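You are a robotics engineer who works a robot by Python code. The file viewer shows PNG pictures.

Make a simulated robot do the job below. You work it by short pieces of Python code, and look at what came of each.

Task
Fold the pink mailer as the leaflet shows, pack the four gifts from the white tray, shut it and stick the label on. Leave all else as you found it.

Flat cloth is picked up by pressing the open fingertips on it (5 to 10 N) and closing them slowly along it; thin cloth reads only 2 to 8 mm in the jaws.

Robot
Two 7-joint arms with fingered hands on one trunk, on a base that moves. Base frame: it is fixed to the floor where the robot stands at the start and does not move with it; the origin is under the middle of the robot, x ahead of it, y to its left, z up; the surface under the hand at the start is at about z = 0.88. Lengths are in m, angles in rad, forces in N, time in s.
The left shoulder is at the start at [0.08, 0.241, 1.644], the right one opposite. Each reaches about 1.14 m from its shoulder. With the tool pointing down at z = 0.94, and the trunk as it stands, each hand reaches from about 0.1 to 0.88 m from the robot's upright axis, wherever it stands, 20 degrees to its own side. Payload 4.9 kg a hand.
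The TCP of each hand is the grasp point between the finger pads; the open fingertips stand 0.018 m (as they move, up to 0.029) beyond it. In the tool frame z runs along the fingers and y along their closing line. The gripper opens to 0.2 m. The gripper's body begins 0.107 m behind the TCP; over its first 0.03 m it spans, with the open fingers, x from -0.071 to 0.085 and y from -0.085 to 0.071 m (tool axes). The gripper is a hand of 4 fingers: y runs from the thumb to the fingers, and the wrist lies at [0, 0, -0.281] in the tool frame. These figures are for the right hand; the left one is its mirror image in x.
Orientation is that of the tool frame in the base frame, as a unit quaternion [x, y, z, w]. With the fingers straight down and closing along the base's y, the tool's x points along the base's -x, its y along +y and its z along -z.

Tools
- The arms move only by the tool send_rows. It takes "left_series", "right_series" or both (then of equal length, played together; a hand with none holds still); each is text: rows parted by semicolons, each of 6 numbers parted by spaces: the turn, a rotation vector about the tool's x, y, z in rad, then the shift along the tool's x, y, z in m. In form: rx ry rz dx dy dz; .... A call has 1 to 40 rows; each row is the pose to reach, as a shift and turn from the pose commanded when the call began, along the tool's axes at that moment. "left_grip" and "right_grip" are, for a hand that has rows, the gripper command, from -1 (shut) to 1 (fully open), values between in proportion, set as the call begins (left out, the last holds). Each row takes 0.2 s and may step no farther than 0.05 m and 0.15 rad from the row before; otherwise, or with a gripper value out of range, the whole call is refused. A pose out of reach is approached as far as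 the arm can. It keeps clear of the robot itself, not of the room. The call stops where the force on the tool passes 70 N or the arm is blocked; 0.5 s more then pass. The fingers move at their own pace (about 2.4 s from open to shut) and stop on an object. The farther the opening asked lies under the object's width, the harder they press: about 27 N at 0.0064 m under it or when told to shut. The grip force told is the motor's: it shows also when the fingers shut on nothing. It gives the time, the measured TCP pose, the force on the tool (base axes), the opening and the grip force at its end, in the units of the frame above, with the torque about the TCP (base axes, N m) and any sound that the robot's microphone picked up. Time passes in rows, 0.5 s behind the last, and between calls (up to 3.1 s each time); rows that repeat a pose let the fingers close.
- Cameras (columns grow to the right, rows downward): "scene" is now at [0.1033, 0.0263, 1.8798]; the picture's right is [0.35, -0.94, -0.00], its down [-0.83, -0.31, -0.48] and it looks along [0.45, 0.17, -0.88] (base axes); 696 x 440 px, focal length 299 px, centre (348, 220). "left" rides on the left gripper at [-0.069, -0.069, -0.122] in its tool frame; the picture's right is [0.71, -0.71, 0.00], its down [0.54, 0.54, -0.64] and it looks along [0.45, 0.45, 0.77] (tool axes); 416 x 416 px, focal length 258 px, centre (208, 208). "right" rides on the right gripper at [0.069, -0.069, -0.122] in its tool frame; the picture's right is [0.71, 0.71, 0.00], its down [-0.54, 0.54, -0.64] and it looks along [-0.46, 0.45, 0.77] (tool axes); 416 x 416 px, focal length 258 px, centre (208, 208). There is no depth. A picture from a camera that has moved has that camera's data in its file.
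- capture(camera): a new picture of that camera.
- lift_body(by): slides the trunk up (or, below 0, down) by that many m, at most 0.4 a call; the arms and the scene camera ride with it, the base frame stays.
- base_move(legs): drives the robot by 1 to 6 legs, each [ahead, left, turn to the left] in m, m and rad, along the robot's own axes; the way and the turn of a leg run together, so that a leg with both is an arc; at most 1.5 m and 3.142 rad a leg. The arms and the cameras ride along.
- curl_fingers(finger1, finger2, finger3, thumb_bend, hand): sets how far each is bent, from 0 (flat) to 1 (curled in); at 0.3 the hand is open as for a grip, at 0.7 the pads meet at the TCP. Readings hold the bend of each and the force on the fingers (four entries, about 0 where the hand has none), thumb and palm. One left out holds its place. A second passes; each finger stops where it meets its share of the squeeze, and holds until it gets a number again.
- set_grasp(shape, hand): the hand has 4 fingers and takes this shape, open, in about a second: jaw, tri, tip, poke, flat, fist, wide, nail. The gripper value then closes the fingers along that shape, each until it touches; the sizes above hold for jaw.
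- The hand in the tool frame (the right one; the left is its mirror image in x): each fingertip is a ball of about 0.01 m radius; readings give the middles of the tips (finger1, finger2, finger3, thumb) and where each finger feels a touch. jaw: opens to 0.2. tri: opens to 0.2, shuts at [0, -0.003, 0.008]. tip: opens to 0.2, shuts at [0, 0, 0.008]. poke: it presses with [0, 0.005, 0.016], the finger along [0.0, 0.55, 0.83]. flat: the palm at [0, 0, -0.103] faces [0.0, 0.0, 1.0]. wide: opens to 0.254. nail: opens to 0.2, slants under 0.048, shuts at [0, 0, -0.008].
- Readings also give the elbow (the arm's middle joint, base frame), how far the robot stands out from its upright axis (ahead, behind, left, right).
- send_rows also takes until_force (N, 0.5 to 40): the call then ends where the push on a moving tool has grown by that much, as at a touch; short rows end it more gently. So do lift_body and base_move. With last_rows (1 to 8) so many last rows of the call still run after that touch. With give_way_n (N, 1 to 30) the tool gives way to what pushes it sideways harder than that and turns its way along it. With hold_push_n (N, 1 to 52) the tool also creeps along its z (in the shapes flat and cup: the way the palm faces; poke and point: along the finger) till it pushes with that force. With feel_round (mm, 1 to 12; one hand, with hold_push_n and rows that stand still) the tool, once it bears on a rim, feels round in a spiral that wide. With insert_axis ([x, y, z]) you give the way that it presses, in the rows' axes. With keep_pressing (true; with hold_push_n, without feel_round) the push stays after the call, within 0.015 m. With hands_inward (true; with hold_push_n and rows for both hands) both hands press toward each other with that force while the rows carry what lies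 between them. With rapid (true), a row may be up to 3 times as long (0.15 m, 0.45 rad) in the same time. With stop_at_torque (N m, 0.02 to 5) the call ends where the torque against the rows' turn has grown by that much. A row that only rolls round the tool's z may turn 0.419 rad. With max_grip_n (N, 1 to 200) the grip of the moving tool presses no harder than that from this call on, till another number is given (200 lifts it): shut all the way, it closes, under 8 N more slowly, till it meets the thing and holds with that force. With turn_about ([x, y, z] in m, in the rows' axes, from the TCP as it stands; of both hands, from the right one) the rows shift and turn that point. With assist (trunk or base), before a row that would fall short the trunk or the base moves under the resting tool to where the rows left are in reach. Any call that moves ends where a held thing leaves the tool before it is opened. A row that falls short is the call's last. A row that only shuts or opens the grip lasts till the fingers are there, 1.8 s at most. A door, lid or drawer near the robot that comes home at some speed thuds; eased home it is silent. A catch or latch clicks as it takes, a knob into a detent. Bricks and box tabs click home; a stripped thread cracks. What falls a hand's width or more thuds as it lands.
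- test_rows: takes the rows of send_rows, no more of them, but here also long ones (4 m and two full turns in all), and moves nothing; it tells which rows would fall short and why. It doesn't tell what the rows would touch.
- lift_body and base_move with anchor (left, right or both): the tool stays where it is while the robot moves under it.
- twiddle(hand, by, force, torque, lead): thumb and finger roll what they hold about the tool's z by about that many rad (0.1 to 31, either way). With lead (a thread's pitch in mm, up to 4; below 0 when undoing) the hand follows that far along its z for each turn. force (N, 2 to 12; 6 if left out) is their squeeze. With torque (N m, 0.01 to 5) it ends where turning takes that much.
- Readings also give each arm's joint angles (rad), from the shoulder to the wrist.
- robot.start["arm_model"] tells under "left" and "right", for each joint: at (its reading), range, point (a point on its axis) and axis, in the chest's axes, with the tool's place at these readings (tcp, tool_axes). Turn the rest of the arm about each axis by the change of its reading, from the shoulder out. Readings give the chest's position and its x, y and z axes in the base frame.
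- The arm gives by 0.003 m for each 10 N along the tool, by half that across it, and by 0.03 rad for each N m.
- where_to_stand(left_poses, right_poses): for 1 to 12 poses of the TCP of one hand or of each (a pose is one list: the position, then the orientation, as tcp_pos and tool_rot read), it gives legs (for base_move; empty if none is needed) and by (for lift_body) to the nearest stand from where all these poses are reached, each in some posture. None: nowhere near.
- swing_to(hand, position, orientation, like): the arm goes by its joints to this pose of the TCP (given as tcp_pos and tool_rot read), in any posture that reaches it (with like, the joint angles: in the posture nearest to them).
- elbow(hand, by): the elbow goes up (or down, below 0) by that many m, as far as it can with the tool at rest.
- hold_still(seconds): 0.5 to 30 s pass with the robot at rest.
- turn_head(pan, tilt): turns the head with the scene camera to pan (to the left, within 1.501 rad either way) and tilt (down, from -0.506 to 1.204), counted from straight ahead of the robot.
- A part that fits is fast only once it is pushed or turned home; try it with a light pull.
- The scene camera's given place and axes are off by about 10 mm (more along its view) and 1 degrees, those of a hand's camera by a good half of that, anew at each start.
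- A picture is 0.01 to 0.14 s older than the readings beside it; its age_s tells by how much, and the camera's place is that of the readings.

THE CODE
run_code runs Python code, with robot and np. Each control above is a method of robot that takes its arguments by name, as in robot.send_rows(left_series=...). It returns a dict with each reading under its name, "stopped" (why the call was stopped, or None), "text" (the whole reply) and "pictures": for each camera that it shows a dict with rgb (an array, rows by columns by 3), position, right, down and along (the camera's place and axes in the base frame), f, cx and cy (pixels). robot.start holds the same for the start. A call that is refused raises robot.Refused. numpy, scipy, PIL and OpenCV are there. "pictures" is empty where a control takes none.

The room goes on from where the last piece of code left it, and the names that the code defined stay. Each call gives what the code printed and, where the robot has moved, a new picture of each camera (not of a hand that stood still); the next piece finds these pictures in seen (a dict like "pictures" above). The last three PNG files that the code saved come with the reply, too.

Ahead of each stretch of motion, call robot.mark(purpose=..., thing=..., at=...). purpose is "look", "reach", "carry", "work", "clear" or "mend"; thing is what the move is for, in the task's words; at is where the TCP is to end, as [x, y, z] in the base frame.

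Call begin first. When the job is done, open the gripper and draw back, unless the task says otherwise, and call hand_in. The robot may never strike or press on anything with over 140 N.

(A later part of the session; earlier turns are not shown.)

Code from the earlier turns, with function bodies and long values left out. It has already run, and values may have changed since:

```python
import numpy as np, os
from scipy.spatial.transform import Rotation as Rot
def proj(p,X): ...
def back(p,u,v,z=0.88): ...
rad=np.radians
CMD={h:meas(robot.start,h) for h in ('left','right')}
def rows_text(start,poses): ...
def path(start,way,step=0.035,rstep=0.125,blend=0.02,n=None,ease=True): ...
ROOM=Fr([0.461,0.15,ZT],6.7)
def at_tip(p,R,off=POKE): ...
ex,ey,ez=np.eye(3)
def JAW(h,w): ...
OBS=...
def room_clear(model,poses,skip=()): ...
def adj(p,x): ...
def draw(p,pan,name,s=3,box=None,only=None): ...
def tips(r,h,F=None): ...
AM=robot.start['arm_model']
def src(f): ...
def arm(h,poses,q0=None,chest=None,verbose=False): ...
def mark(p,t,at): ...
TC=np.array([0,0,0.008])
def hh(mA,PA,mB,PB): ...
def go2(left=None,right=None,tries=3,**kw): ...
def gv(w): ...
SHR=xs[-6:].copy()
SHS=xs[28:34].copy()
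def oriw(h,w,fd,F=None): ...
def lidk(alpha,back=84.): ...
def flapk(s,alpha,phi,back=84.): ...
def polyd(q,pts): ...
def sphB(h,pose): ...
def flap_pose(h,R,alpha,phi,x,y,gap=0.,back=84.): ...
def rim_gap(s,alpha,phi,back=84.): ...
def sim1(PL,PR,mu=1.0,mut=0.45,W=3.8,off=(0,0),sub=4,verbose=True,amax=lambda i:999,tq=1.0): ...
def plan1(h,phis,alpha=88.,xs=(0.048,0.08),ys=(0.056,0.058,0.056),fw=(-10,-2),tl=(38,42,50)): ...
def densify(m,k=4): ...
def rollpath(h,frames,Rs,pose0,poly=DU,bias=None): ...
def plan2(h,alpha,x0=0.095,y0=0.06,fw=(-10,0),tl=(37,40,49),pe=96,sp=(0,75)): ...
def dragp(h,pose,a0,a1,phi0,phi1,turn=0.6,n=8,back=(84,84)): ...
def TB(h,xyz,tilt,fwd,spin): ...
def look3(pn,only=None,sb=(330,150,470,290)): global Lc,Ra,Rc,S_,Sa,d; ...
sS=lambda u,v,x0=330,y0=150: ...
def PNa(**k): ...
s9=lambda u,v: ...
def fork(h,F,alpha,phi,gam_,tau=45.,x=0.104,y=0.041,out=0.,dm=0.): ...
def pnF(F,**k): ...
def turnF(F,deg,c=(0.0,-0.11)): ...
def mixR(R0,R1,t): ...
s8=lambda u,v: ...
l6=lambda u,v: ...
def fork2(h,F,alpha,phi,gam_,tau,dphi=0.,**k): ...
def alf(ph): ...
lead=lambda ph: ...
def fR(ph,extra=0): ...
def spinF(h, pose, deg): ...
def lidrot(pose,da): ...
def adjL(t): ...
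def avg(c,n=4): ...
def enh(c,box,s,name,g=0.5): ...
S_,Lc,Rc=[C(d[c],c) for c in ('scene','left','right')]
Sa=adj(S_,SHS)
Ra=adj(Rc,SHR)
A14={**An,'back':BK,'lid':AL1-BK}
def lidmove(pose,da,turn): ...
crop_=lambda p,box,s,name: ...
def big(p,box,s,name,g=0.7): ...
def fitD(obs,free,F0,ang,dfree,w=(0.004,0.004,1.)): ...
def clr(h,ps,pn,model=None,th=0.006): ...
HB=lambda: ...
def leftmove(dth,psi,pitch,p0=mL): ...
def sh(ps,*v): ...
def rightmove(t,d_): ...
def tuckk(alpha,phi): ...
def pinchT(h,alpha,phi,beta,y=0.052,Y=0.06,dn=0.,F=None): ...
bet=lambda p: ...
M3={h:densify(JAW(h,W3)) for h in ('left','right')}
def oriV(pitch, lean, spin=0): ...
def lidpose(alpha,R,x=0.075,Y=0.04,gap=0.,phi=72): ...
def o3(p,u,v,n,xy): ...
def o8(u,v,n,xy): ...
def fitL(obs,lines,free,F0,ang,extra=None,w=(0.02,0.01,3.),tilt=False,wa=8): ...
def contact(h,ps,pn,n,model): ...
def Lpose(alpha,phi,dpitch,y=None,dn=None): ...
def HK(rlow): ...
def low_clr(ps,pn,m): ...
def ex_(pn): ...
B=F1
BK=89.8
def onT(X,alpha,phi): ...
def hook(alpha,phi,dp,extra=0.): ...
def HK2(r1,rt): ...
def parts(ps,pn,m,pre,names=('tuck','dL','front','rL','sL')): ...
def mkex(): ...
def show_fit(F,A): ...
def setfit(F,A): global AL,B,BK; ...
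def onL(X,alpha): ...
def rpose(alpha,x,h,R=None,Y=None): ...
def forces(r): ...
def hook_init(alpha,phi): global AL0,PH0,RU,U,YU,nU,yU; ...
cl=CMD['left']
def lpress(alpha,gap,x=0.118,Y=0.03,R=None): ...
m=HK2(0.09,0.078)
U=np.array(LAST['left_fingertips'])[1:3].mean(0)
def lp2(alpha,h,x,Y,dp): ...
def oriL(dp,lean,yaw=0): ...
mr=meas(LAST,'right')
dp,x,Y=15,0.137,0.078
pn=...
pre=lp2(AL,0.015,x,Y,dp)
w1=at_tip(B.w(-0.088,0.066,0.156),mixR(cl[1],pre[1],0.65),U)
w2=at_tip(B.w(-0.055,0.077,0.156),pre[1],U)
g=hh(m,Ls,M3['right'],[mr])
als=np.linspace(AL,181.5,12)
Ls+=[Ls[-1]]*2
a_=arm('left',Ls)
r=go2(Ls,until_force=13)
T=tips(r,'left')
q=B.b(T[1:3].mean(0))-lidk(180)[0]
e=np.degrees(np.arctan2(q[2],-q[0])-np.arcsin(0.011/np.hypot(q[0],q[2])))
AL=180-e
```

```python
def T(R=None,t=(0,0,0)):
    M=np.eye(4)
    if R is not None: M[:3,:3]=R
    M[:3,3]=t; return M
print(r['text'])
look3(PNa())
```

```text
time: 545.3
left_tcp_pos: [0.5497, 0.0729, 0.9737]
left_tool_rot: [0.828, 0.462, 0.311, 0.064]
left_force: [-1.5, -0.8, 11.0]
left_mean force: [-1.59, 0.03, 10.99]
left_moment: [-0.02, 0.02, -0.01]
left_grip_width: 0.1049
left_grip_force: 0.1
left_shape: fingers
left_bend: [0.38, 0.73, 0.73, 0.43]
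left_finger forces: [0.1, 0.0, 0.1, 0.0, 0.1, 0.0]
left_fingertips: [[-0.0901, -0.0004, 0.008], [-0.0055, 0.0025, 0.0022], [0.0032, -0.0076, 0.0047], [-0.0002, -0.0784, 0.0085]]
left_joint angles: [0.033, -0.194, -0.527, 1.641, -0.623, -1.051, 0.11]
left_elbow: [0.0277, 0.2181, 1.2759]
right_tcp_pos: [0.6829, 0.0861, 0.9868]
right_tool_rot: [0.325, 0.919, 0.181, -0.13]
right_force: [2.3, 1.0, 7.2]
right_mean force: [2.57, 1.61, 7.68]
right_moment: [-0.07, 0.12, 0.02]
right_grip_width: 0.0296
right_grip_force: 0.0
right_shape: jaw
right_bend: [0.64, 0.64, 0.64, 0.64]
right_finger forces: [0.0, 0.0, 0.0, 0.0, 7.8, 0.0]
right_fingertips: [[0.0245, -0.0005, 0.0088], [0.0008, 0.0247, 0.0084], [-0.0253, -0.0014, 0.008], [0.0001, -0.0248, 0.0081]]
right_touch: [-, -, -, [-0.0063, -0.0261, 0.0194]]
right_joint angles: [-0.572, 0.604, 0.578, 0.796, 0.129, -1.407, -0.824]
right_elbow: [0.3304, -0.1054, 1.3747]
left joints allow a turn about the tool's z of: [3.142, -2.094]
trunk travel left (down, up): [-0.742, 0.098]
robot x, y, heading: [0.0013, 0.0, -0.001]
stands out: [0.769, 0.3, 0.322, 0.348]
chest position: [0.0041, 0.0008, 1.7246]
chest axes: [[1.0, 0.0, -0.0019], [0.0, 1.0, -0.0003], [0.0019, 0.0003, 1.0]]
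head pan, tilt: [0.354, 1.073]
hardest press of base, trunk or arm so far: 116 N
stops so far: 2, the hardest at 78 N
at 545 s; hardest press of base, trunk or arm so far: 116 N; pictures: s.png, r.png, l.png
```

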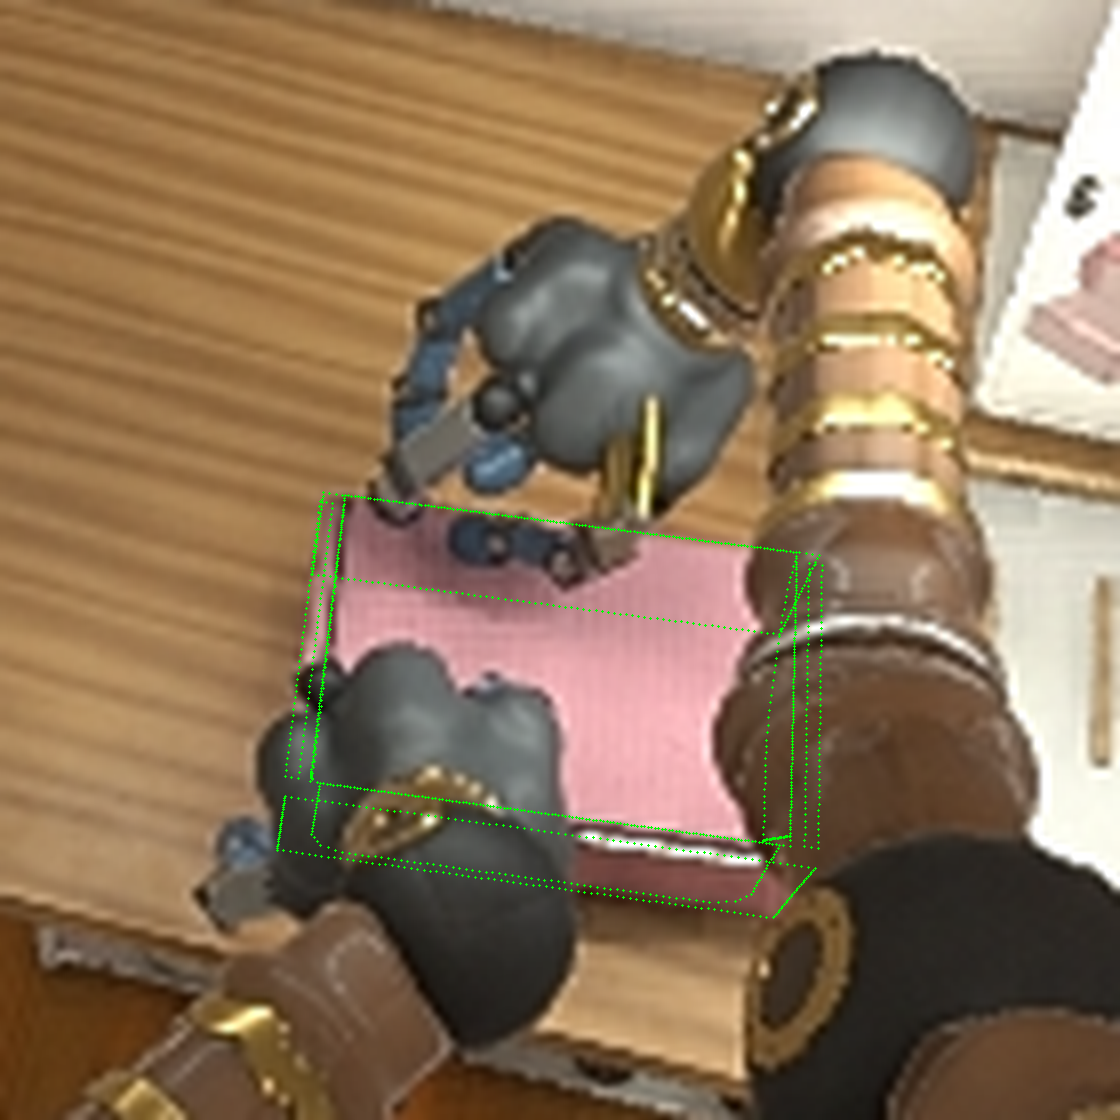

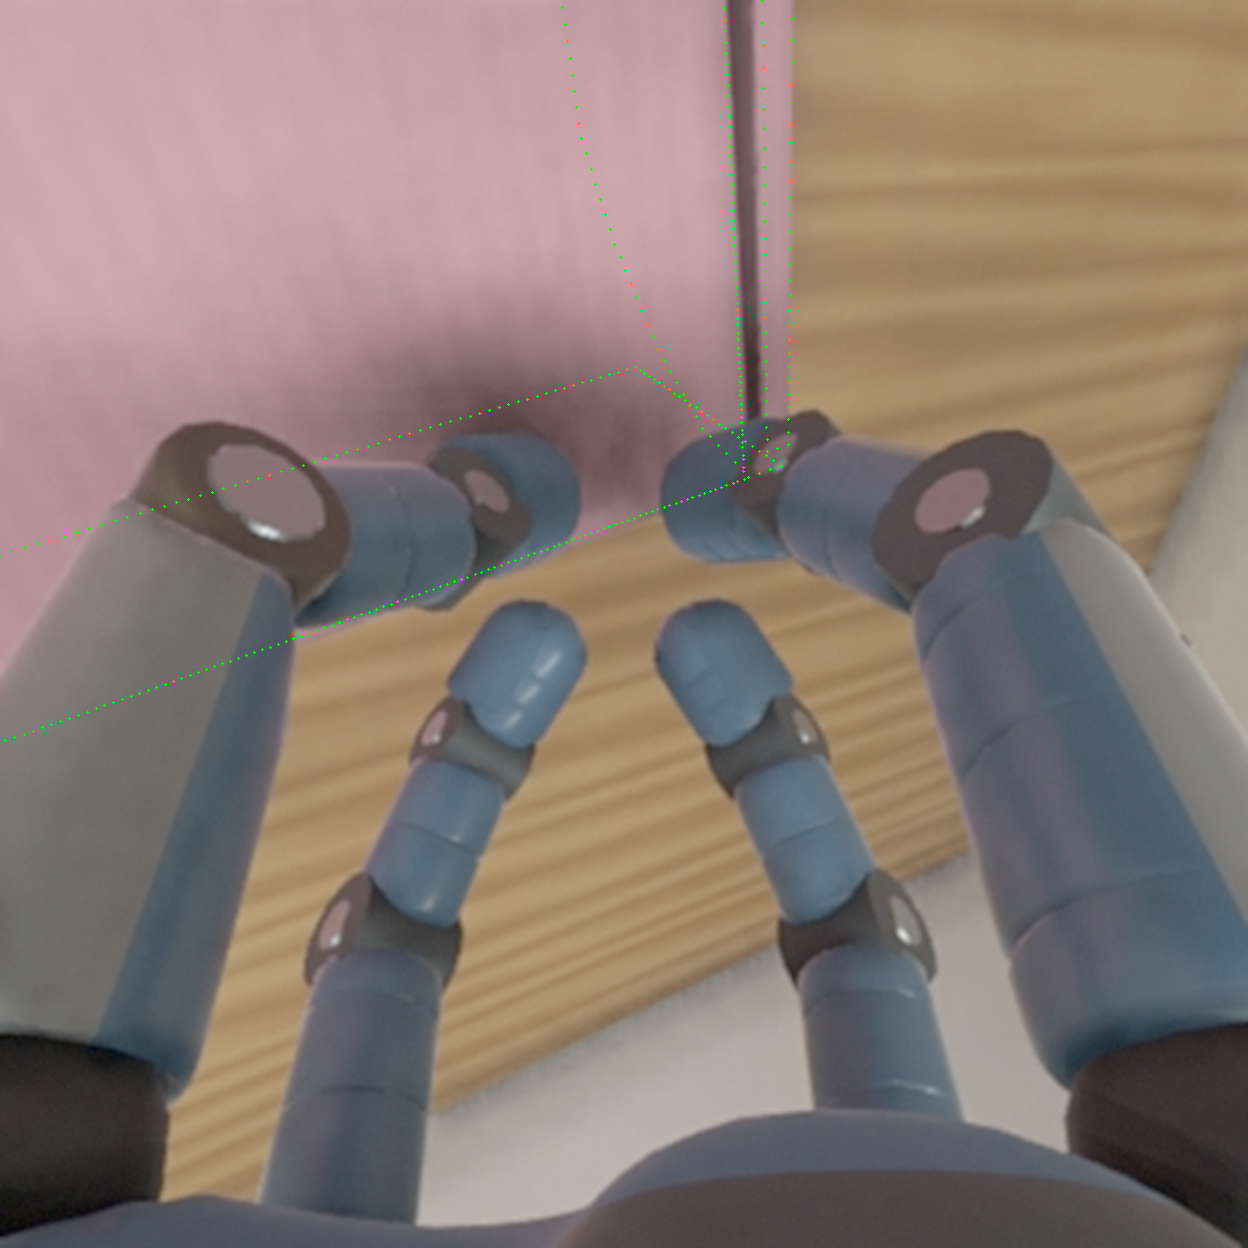

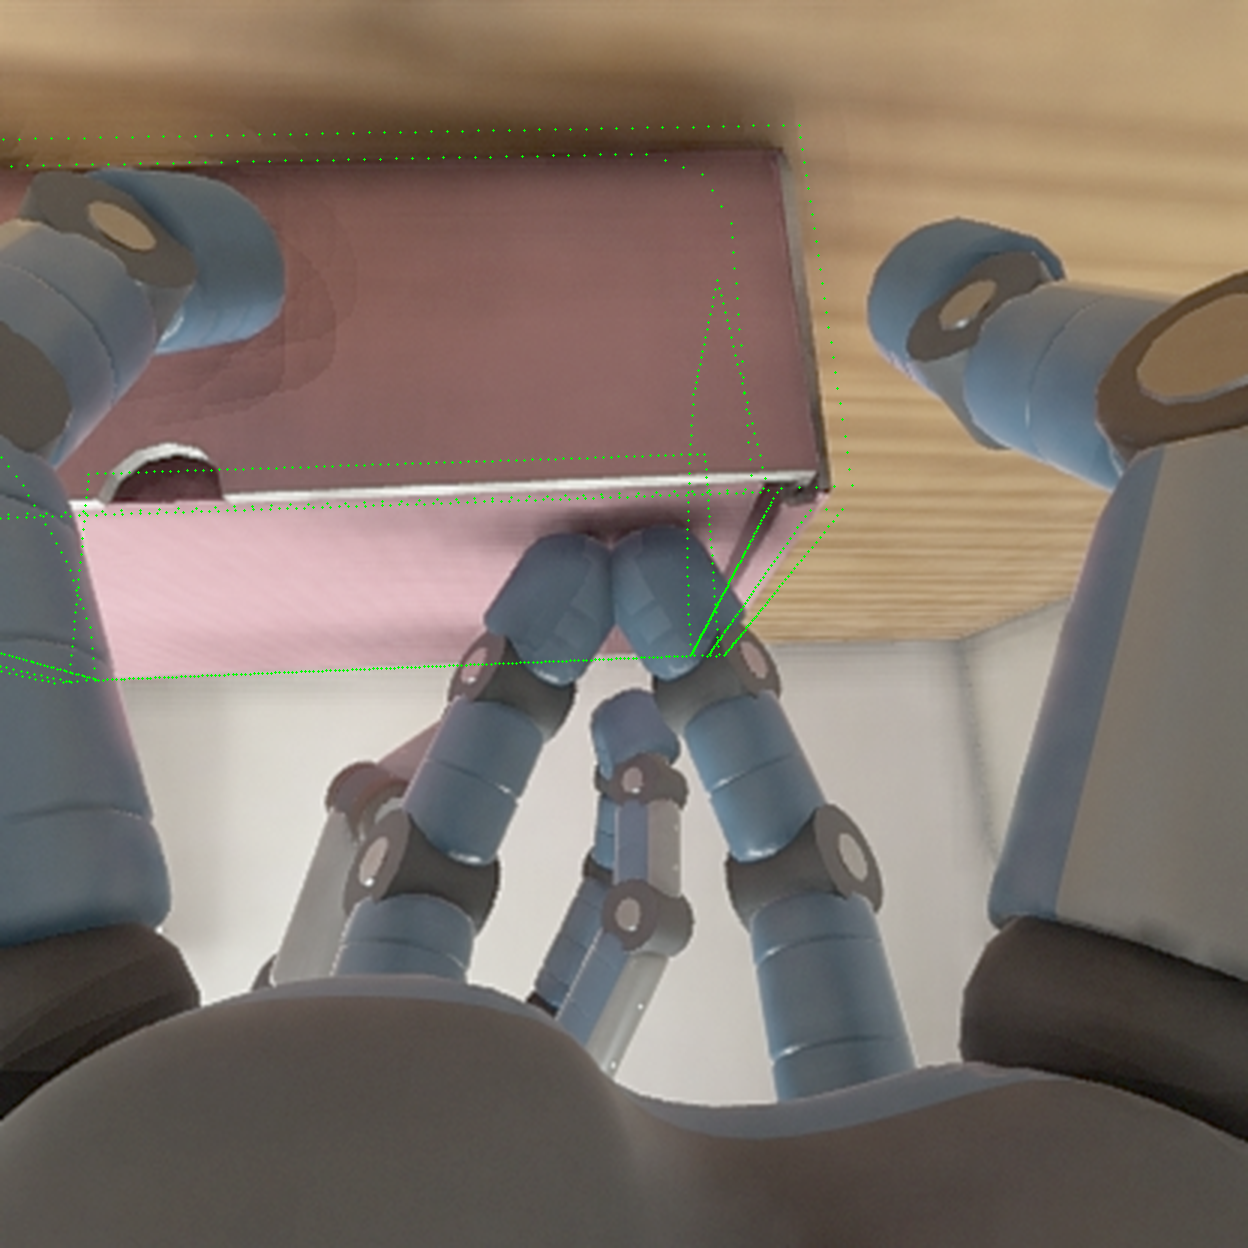

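```python
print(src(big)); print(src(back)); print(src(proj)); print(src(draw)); print(OBS)
big(Sa,(480,195,580,325),9,'t.png')
mm=JAW('right',0.0)
for n_,s_ in zip(mm[1],mm[0]):
    if n_[:2] in('f2','ca','bo','pa','wr') : print(n_,np.round(s_,4))
print(AM['right']['range'])
```

```text
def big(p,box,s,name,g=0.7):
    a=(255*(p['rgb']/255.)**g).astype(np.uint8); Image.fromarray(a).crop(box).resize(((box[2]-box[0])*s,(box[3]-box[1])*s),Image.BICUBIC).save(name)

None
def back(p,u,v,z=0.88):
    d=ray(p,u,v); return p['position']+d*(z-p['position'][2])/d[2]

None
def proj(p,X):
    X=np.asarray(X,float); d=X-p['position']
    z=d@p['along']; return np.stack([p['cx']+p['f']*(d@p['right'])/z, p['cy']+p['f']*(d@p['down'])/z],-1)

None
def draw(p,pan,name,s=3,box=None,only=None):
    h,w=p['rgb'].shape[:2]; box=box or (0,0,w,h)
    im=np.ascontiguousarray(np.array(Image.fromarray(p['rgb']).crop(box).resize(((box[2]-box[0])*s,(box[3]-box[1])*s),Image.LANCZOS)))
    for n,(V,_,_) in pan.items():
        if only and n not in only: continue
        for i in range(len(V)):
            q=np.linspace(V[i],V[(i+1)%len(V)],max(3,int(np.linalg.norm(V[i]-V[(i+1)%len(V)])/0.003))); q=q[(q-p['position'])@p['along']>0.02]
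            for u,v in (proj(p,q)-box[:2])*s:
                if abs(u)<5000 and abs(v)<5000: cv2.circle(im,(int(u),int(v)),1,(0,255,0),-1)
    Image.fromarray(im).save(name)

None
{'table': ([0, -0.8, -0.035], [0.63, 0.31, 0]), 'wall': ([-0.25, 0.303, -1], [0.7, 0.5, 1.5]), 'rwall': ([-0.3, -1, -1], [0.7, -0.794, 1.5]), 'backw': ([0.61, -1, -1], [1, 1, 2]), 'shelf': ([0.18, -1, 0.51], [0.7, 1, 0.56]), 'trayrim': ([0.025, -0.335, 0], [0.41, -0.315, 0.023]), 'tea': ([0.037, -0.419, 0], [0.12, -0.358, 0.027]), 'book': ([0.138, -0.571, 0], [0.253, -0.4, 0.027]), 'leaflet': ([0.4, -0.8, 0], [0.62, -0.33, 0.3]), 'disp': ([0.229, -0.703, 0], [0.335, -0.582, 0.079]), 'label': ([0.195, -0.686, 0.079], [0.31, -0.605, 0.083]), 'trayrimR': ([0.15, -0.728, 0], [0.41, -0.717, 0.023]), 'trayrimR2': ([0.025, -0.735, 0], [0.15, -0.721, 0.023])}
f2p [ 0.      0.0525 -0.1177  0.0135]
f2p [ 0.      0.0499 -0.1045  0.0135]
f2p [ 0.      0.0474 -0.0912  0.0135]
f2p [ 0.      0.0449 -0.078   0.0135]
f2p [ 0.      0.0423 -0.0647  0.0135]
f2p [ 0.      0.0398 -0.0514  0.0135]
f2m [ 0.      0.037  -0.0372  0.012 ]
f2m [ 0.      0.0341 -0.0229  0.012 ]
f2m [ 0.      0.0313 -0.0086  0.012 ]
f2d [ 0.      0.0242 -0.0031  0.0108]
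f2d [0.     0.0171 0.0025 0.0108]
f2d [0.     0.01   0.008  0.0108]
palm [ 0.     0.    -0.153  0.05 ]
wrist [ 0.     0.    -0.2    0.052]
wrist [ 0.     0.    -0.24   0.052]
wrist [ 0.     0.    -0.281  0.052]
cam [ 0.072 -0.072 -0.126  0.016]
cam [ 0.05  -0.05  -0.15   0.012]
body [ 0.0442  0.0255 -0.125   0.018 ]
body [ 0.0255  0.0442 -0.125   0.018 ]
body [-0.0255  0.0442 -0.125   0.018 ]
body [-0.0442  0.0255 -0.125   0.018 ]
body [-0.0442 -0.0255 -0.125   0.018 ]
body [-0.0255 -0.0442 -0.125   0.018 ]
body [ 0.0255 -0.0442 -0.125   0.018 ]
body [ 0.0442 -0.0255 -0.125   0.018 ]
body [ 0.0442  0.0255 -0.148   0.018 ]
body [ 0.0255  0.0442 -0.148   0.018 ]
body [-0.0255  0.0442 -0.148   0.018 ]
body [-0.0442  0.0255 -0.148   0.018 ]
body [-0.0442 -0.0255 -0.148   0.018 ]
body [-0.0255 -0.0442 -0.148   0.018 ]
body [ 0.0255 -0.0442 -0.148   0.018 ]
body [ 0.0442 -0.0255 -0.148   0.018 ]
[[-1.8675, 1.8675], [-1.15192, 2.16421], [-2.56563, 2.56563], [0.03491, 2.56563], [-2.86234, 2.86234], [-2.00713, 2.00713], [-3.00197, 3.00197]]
at 545 s; hardest press of base, trunk or arm so far: 116 N; pictures: t.png
```

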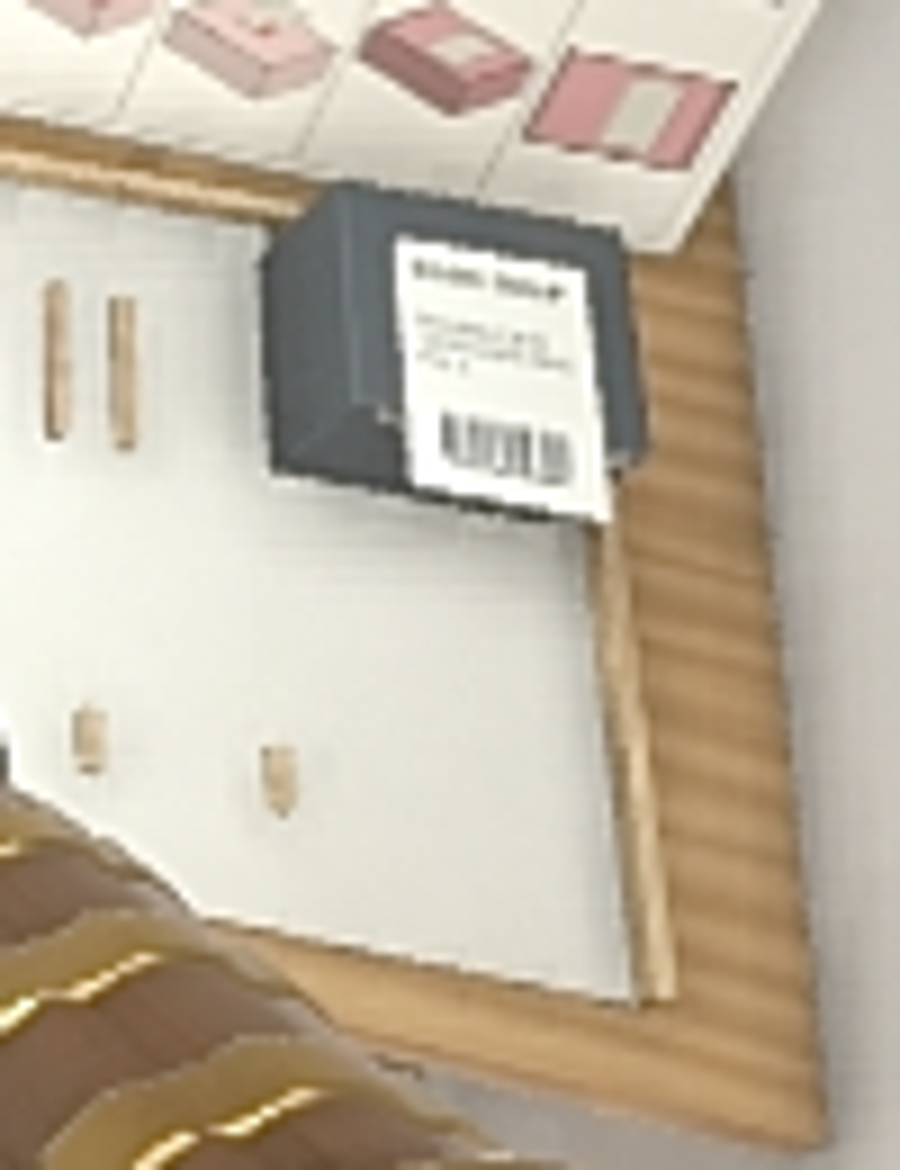

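```python
for k_ in ('tea','book'): OBS.pop(k_,None)
OBS['trayfloor']=([0.025,-0.72,0],[0.41,-0.33,0.0085])
dw=[ROOM.b(back(Sa,480+u/9,195+v/9,0.895)) for u,v in ((88,705),(88,772),(278,745),(280,815),(122,297),(122,450))]; print(np.round(dw,3))
OBS['dowels']=([0.05,-0.61,0],[0.125,-0.49,0.02])
LC=[ROOM.b(back(Sa,480+u/9,195+v/9,0.961)) for u,v in ((413,484),(611,522),(587,268),(395,237))]; print(np.round(LC,4))
LC=np.array(LC); ax=(LC[2]+LC[3]-LC[0]-LC[1]); print('len',np.linalg.norm(ax)/2,'wid',np.linalg.norm(LC[1]-LC[0]),np.linalg.norm(LC[2]-LC[3]),'yaw',np.degrees(np.arctan2(ax[1],ax[0])))
def oriH(F,pitch,spin,yaw=0):
    Rm=Rot.from_rotvec([0,0,rad(yaw)]).as_matrix()@Rot.from_rotvec([0,rad(pitch),0]).as_matrix()
    w=Rm@np.array([-1,0,0.]); dn_=Rm@np.array([0,0,-1.]); yy=Rm@ey; s=rad(45+spin)
    return oriw('right',w,np.cos(s)*dn_+np.sin(s)*yy,F)
ne=(LC[0]+LC[1])/2; cr=CMD['right']; mo=JAW('right',0.06)
for spin in (90,-90,179,-179):
    R=oriH(ROOM,12,spin,3)
    pre=at_tip(ROOM.w(ne[0]-0.045,ne[1]-0.002,0.092),R,TC)
    up=(cr[0]+np.array([0,-0.004,0.035]),cr[1])
    mid=(ROOM.w(0.17,-0.42,0.19),mixR(cr[1],R,0.55))
    Rs=path(cr,[up,mid,pre],step=0.04,rstep=0.13,blend=0.04)
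    gp=at_tip(ROOM.w(ne[0]+0.014,ne[1],0.081),R,TC)
    pl=at_tip(B.w(-0.04,-0.02,0.113),oriH(B,19,spin),TC)
    a_=arm('right',Rs+[gp]); a2=arm('right',path(gp,[pl]),a_['q'])
    print(spin,len(Rs),a_,'\n   ',a2,'\n   ',room_clear(mo,Rs+[gp]))
```

```text
[[ 0.097 -0.512  0.015]
 [ 0.068 -0.512  0.015]
 [ 0.099 -0.587  0.015]
 [ 0.069 -0.588  0.015]
 [ 0.292 -0.521  0.015]
 [ 0.217 -0.522  0.015]]
[[ 0.1941 -0.6087  0.081 ]
 [ 0.1967 -0.6846  0.081 ]
 [ 0.313  -0.6817  0.081 ]
 [ 0.3084 -0.6043  0.081 ]]
len 0.11536922946413122 wid 0.07590468320693147 0.0774916064601456 yaw 1.7998719020516516
90 17 {'margin': (0.5, 6, 2), 'err': np.float64(0.0002), 'wall': np.float64(0.067), 'furn': np.float64(0.056), 'q': array([ 0.17,  0.42,  1.12,  0.57,  1.25, -1.05, -1.52])} 
    {'margin': (0.17, 5, 12), 'err': np.float64(0.0001), 'wall': np.float64(0.085), 'furn': np.float64(0.107), 'q': array([ 0.46, -0.38, -0.59,  1.45,  2.69, -0.1 , -2.14])} 
    {'label': (0.015, 'f1d', 17), 'trayrimR2': (0.014, 'f3p', 17), 'trayfloor': (0.021, 'f3p', 17), 'dowels': (0.012, 'thp', 17), 'table': (0.029, 'f3p', 17), 'disp': (0.013, 'f3d', 17), 'trayrimR': (0.012, 'f3p', 17)}
-90 20 {'margin': (0.03, 1, 20), 'err': np.float64(0.0183), 'wall': np.float64(0.067), 'furn': np.float64(0.028), 'q': array([-1.84, -0.48,  1.56,  0.76,  0.  ,  0.54, -1.86])} 
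    {'margin': (0.03, 1, 0), 'err': np.float64(0.0095), 'wall': np.float64(0.089), 'furn': np.float64(0.115), 'q': array([ 0.34, -0.35, -0.54,  1.45,  0.21,  0.09, -2.74])} 
    {'shelf': (0.031, 'wrist', 4), 'label': (0.015, 'f3d', 20), 'rwall': (0.021, 'cam', 19), 'trayrimR2': (0.014, 'f1p', 20), 'trayfloor': (0.021, 'f1p', 20), 'dowels': (0.012, 'f2p', 20), 'table': (0.029, 'f1p', 20), 'disp': (0.013, 'f1d', 20), 'trayrimR': (0.012, 'f1p', 20)}
179 24 {'margin': (0.36, 6, 11), 'err': np.float64(0.0002), 'wall': np.float64(0.066), 'furn': np.float64(0.058), 'q': array([ 0.11,  0.52,  1.53,  0.57,  0.91, -1.14, -0.02])} 
    {'margin': (0.03, 3, 10), 'err': np.float64(0.0001), 'wall': np.float64(0.085), 'furn': np.float64(0.107), 'q': array([-1.68,  0.8 ,  2.54,  1.45,  1.26, -0.79,  0.05])} 
    {'label': (0.014, 'thd', 24), 'dowels': (0.011, 'f3p', 24), 'trayfloor': (0.02, 'f3p', 24), 'trayrimR2': (0.014, 'f2p', 24), 'table': (0.028, 'f3p', 24), 'disp': (0.013, 'f2d', 24), 'trayrimR': (0.012, 'f2p', 24)}
-179 24 {'margin': (0.35, 6, 11), 'err': np.float64(0.0002), 'wall': np.float64(0.066), 'furn': np.float64(0.058), 'q': array([ 0.11,  0.52,  1.54,  0.57,  0.9 , -1.15,  0.01])} 
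    {'margin': (0.03, 3, 10), 'err': np.float64(0.0001), 'wall': np.float64(0.085), 'furn': np.float64(0.107), 'q': array([-1.68,  0.8 ,  2.54,  1.45,  1.26, -0.79,  0.09])} 
    {'label': (0.014, 'f1d', 24), 'dowels': (0.013, 'f3p', 24), 'trayfloor': (0.02, 'f2p', 24), 'trayrimR2': (0.014, 'f2p', 24), 'table': (0.028, 'f2p', 24), 'disp': (0.013, 'f2d', 24), 'trayrimR': (0.012, 'f2p', 24)}
at 545 s; hardest press of base, trunk or arm so far: 116 N; pictures: none, as the robot has not moved
```

```python
spin=90; R=oriH(ROOM,12,spin,2)
pre=at_tip(ROOM.w(ne[0]-0.04,ne[1]-0.001,0.092),R,TC)
up=(cr[0]+np.array([0.002,-0.004,0.04]),cr[1])
mid=(ROOM.w(0.17,-0.42,0.19),mixR(cr[1],R,0.55))
Rs=path(cr,[up,mid,pre],step=0.04,rstep=0.13,blend=0.035)
gp=at_tip(ROOM.w(ne[0]+0.014,ne[1],0.081),R,TC)
pl=at_tip(B.w(-0.04,-0.02,0.113),oriH(B,19,spin),TC)
bk=(ROOM.w(0.1,-0.63,0.15),R)
tr=Rs+[gp]+path(gp,[bk,sh(pl,0,0,0.04),pl],step=0.05)
print(len(tr)); print(robot.test_rows(right_series=rows_text(cr,tr))['text'])
cl=CMD['left']
Ls=[sh(cl,0,0,z) for z in (0.,0.002,0.005,0.009,0.013,0.016)]
print(hh(mo,Rs,m,Ls), room_clear(mo,Rs), arm('right',Rs))
pn=PNa()
for k,ps in enumerate(Rs[:8]): print(k,B.b(ps[0]).round(3),clr('right',ps,pn,mo,0.015))
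```

```text
31
every row is in reach
right fingertips at the last pose, as now bent (base frame): [[0.587, -0.002, 1.01], [0.596, -0.036, 1.01], [0.583, -0.038, 0.976], [0.576, -0.004, 0.976]]
(0.052, 'cam', 'body', 0) {'label': (0.027, 'f3d', 14), 'trayrimR2': (0.023, 'f3p', 16), 'trayfloor': (0.032, 'f3p', 16), 'dowels': (0.02, 'thp', 16), 'trayrimR': (0.04, 'f3m', 16)} {'margin': (0.49, 6, 2), 'err': np.float64(0.0001), 'wall': np.float64(0.073), 'furn': np.float64(0.051), 'q': array([-0.08,  0.25,  1.18,  0.86,  1.38, -1.05, -1.35])}
0 [0.078 0.059 0.122] {('lid', 'thd'): 0.0138}
1 [0.072 0.032 0.146] {}
2 [ 0.064 -0.005  0.152] {}
3 [ 0.055 -0.041  0.157] {}
4 [ 0.046 -0.078  0.162] {}
5 [ 0.037 -0.115  0.167] {}
6 [ 0.028 -0.151  0.173] {}
7 [ 0.019 -0.188  0.178] {}
at 545 s; hardest press of base, trunk or arm so far: 116 N; pictures: scene
```

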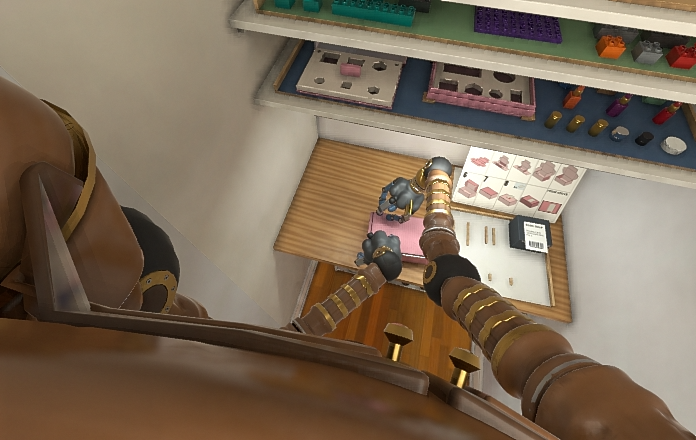

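```python
Ls=[cl,cl]+[sh(cl,0,0,z) for z in (0.002,0.005,0.009,0.013,0.016)]
mark('reach','label',Rs[-1][0])
r=go2(Ls,Rs,right_grip=gv(0.06)); print(r['stopped'],r['left_force'],r['right_force'])
print('left tips in B',[B.b(x_).round(4) for x_ in tips(r,'left')])
print('right tips in ROOM',[ROOM.b(x_).round(4) for x_ in tips(r,'right')], r['right_joint angles'])
look3(PNa())
```

```text
None [0.1, -0.4, -0.2] [0.3, -0.9, 0.1]
left tips in B [array([-0.0992,  0.0156,  0.0562]), array([-0.0537,  0.0723,  0.0986]), array([-0.0542,  0.0859,  0.0987]), array([-0.095 ,  0.1341,  0.0665])]
right tips in ROOM [array([ 0.1629, -0.6212,  0.1183]), array([ 0.1643, -0.676 ,  0.1175]), array([ 0.1531, -0.6772,  0.063 ]), array([ 0.1522, -0.6211,  0.0625])] [-0.12, 0.286, 1.3, 0.862, 1.309, -1.091, -1.363]
at 550 s; hardest press of base, trunk or arm so far: 116 N; pictures: scene, right, left, s.png, r.png, l.png
```

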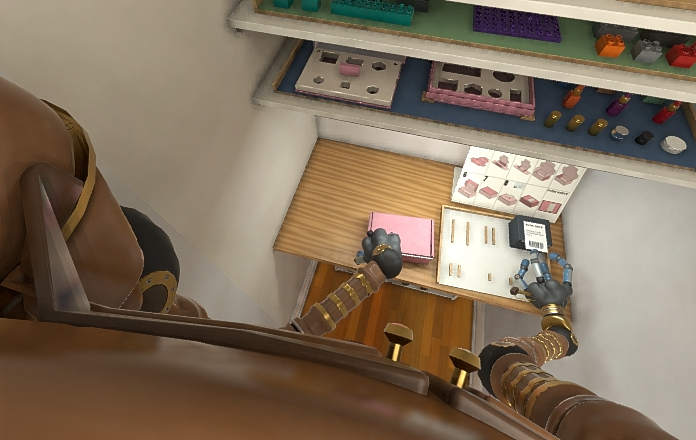

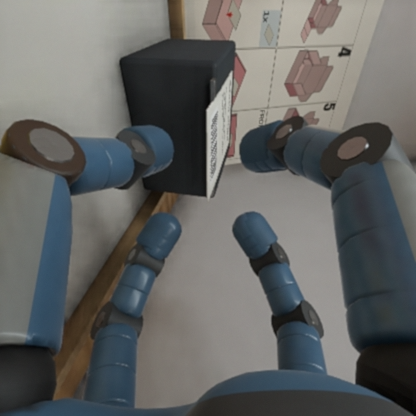

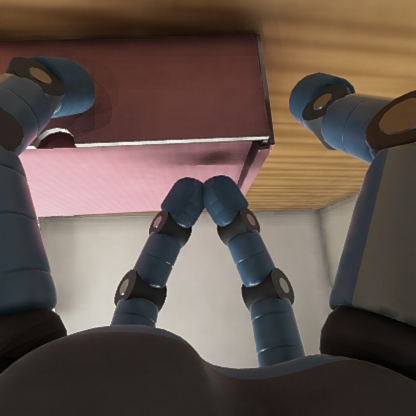

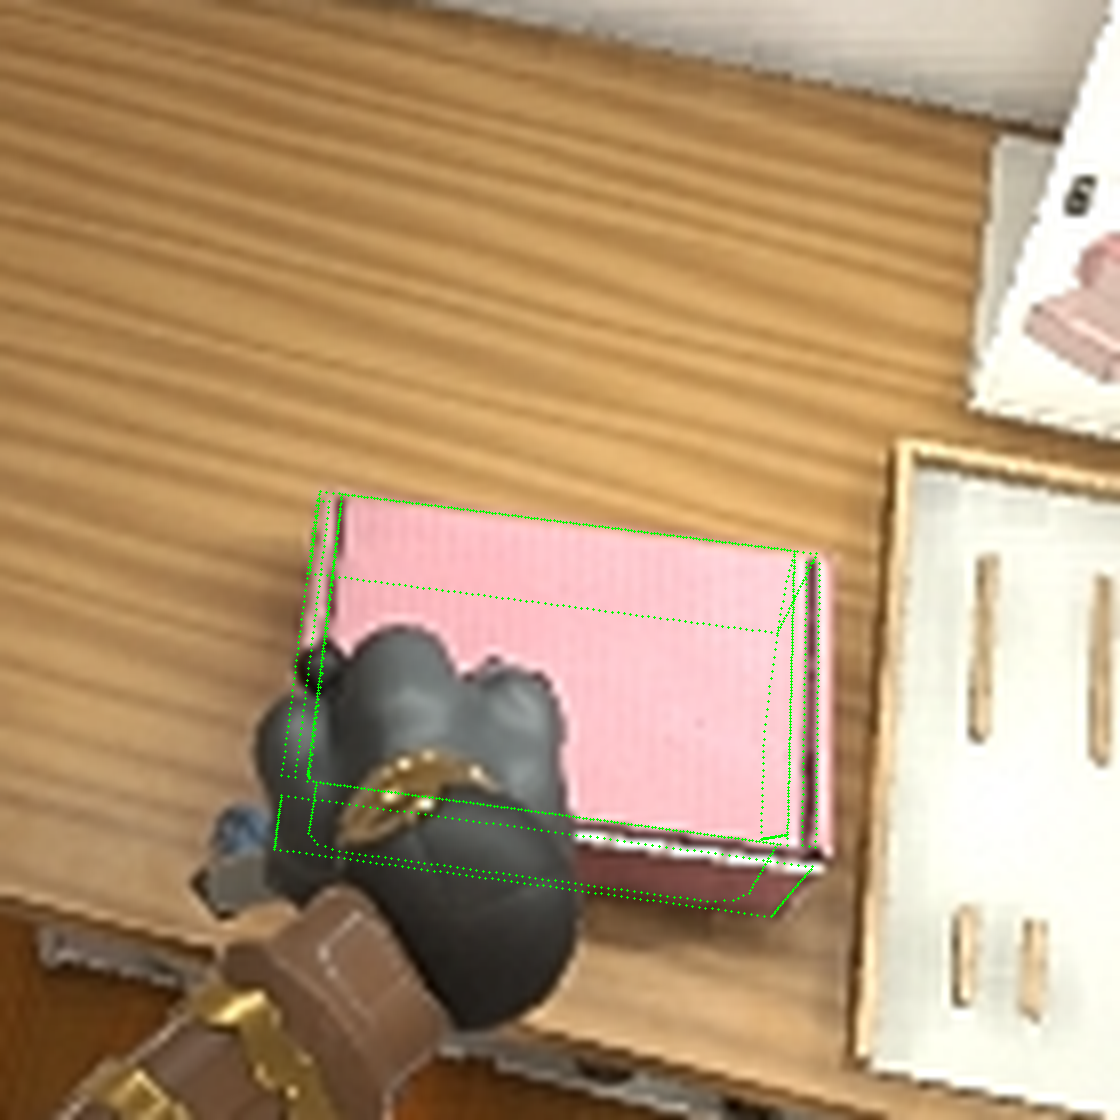

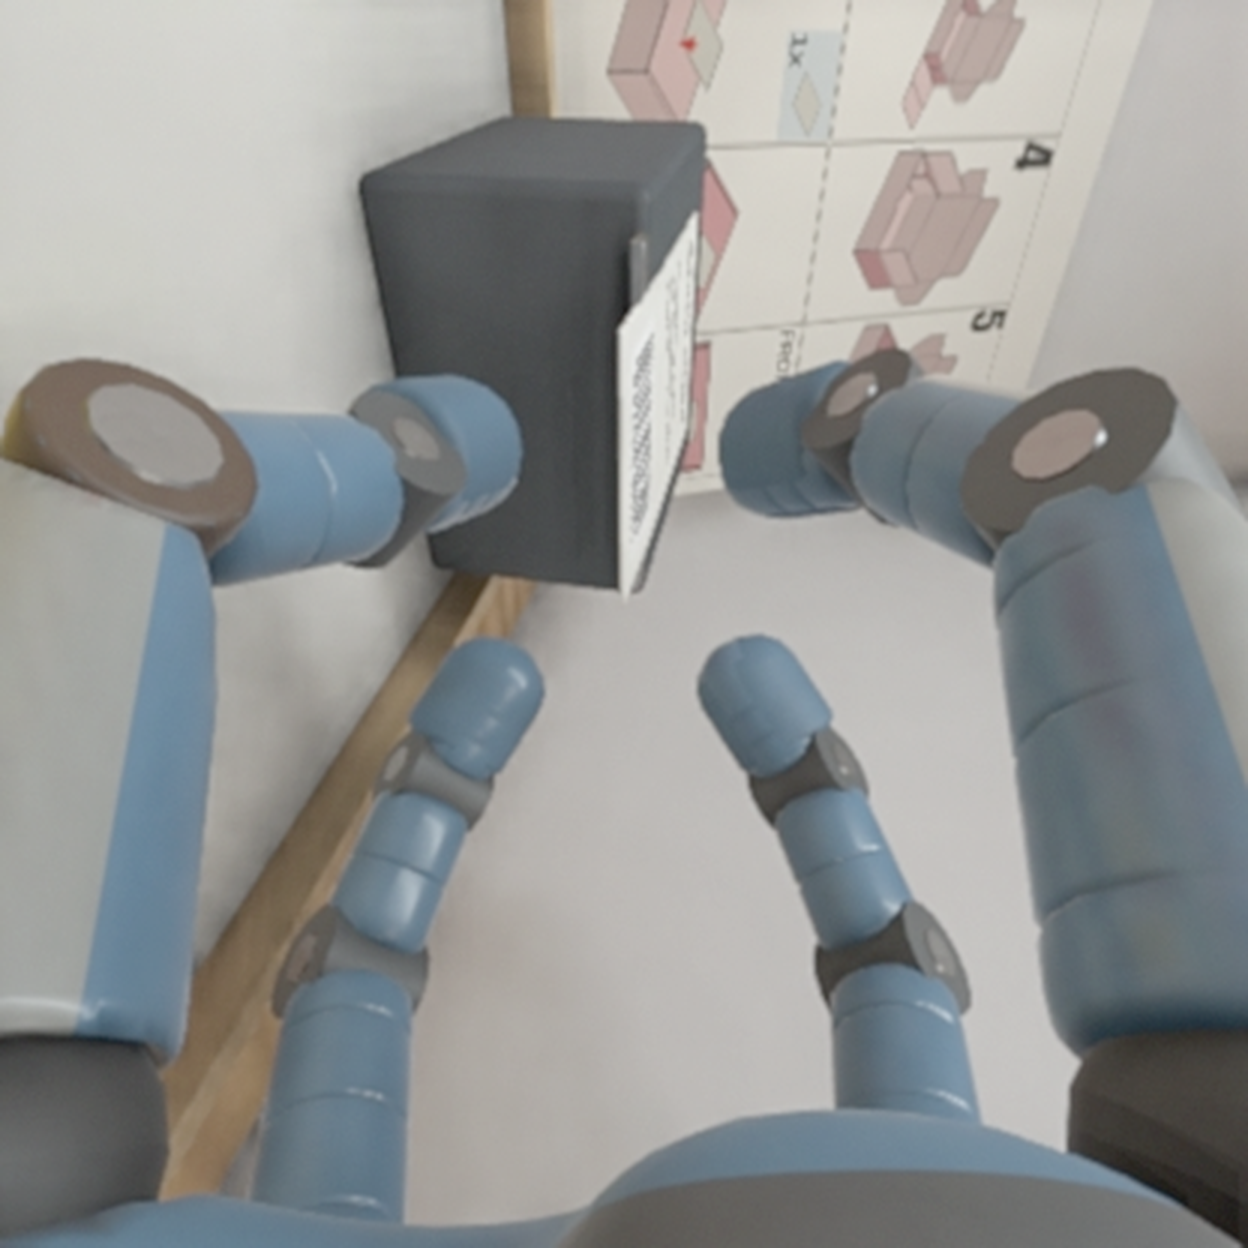

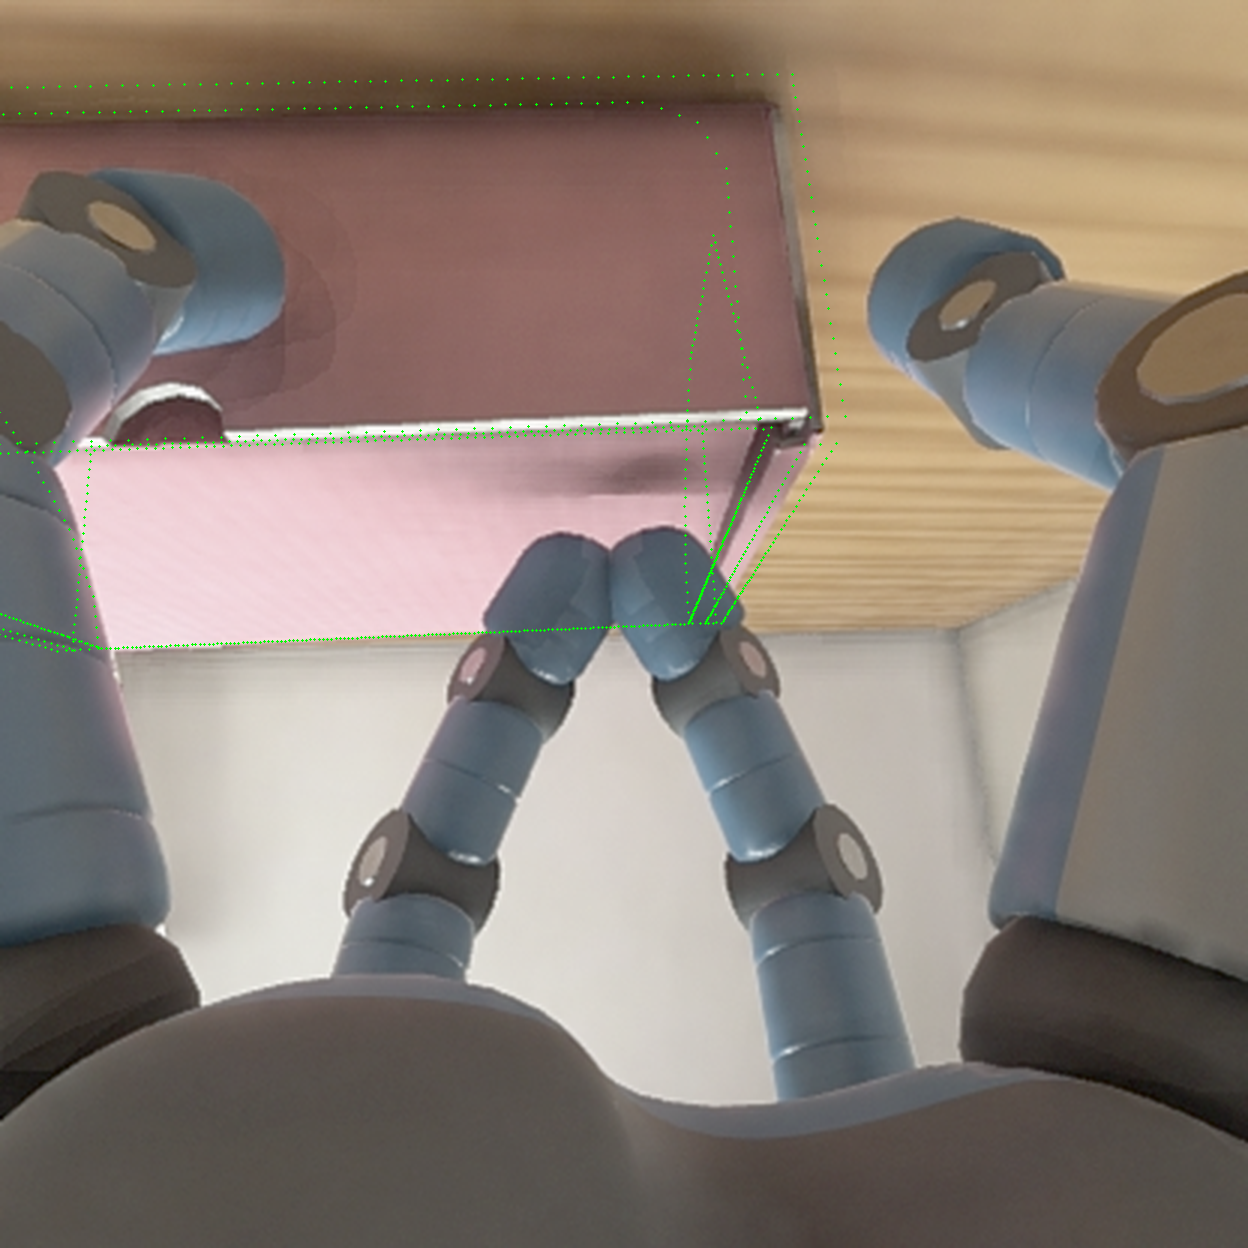

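```python
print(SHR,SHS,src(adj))
big(Rc,(170,50,270,220),7,'t.png',0.8)
big(Sa,(500,205,560,265),14,'u.png',1.0)
print('tips proj',(proj(Rc,tips(r,'right'))*3).round(0),(proj(Ra,tips(r,'right'))*3).round(0))
print('label proj',(proj(Ra,[ROOM.w(*c_) for c_ in LC])*3).round(0),(proj(Rc,[ROOM.w(*c_) for c_ in LC])*3).round(0))
```

```text
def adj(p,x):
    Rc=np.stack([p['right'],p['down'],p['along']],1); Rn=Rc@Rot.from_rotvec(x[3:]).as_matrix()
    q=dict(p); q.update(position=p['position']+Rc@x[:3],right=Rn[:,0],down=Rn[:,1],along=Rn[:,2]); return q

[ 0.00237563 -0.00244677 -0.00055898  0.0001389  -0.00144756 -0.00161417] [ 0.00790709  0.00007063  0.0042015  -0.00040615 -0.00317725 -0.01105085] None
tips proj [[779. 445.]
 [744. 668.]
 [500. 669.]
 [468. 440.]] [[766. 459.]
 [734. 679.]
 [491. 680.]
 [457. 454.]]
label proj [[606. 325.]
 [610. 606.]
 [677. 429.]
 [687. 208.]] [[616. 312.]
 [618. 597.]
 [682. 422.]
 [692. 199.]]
at 550 s; hardest press of base, trunk or arm so far: 116 N; pictures: t.png, u.png
```

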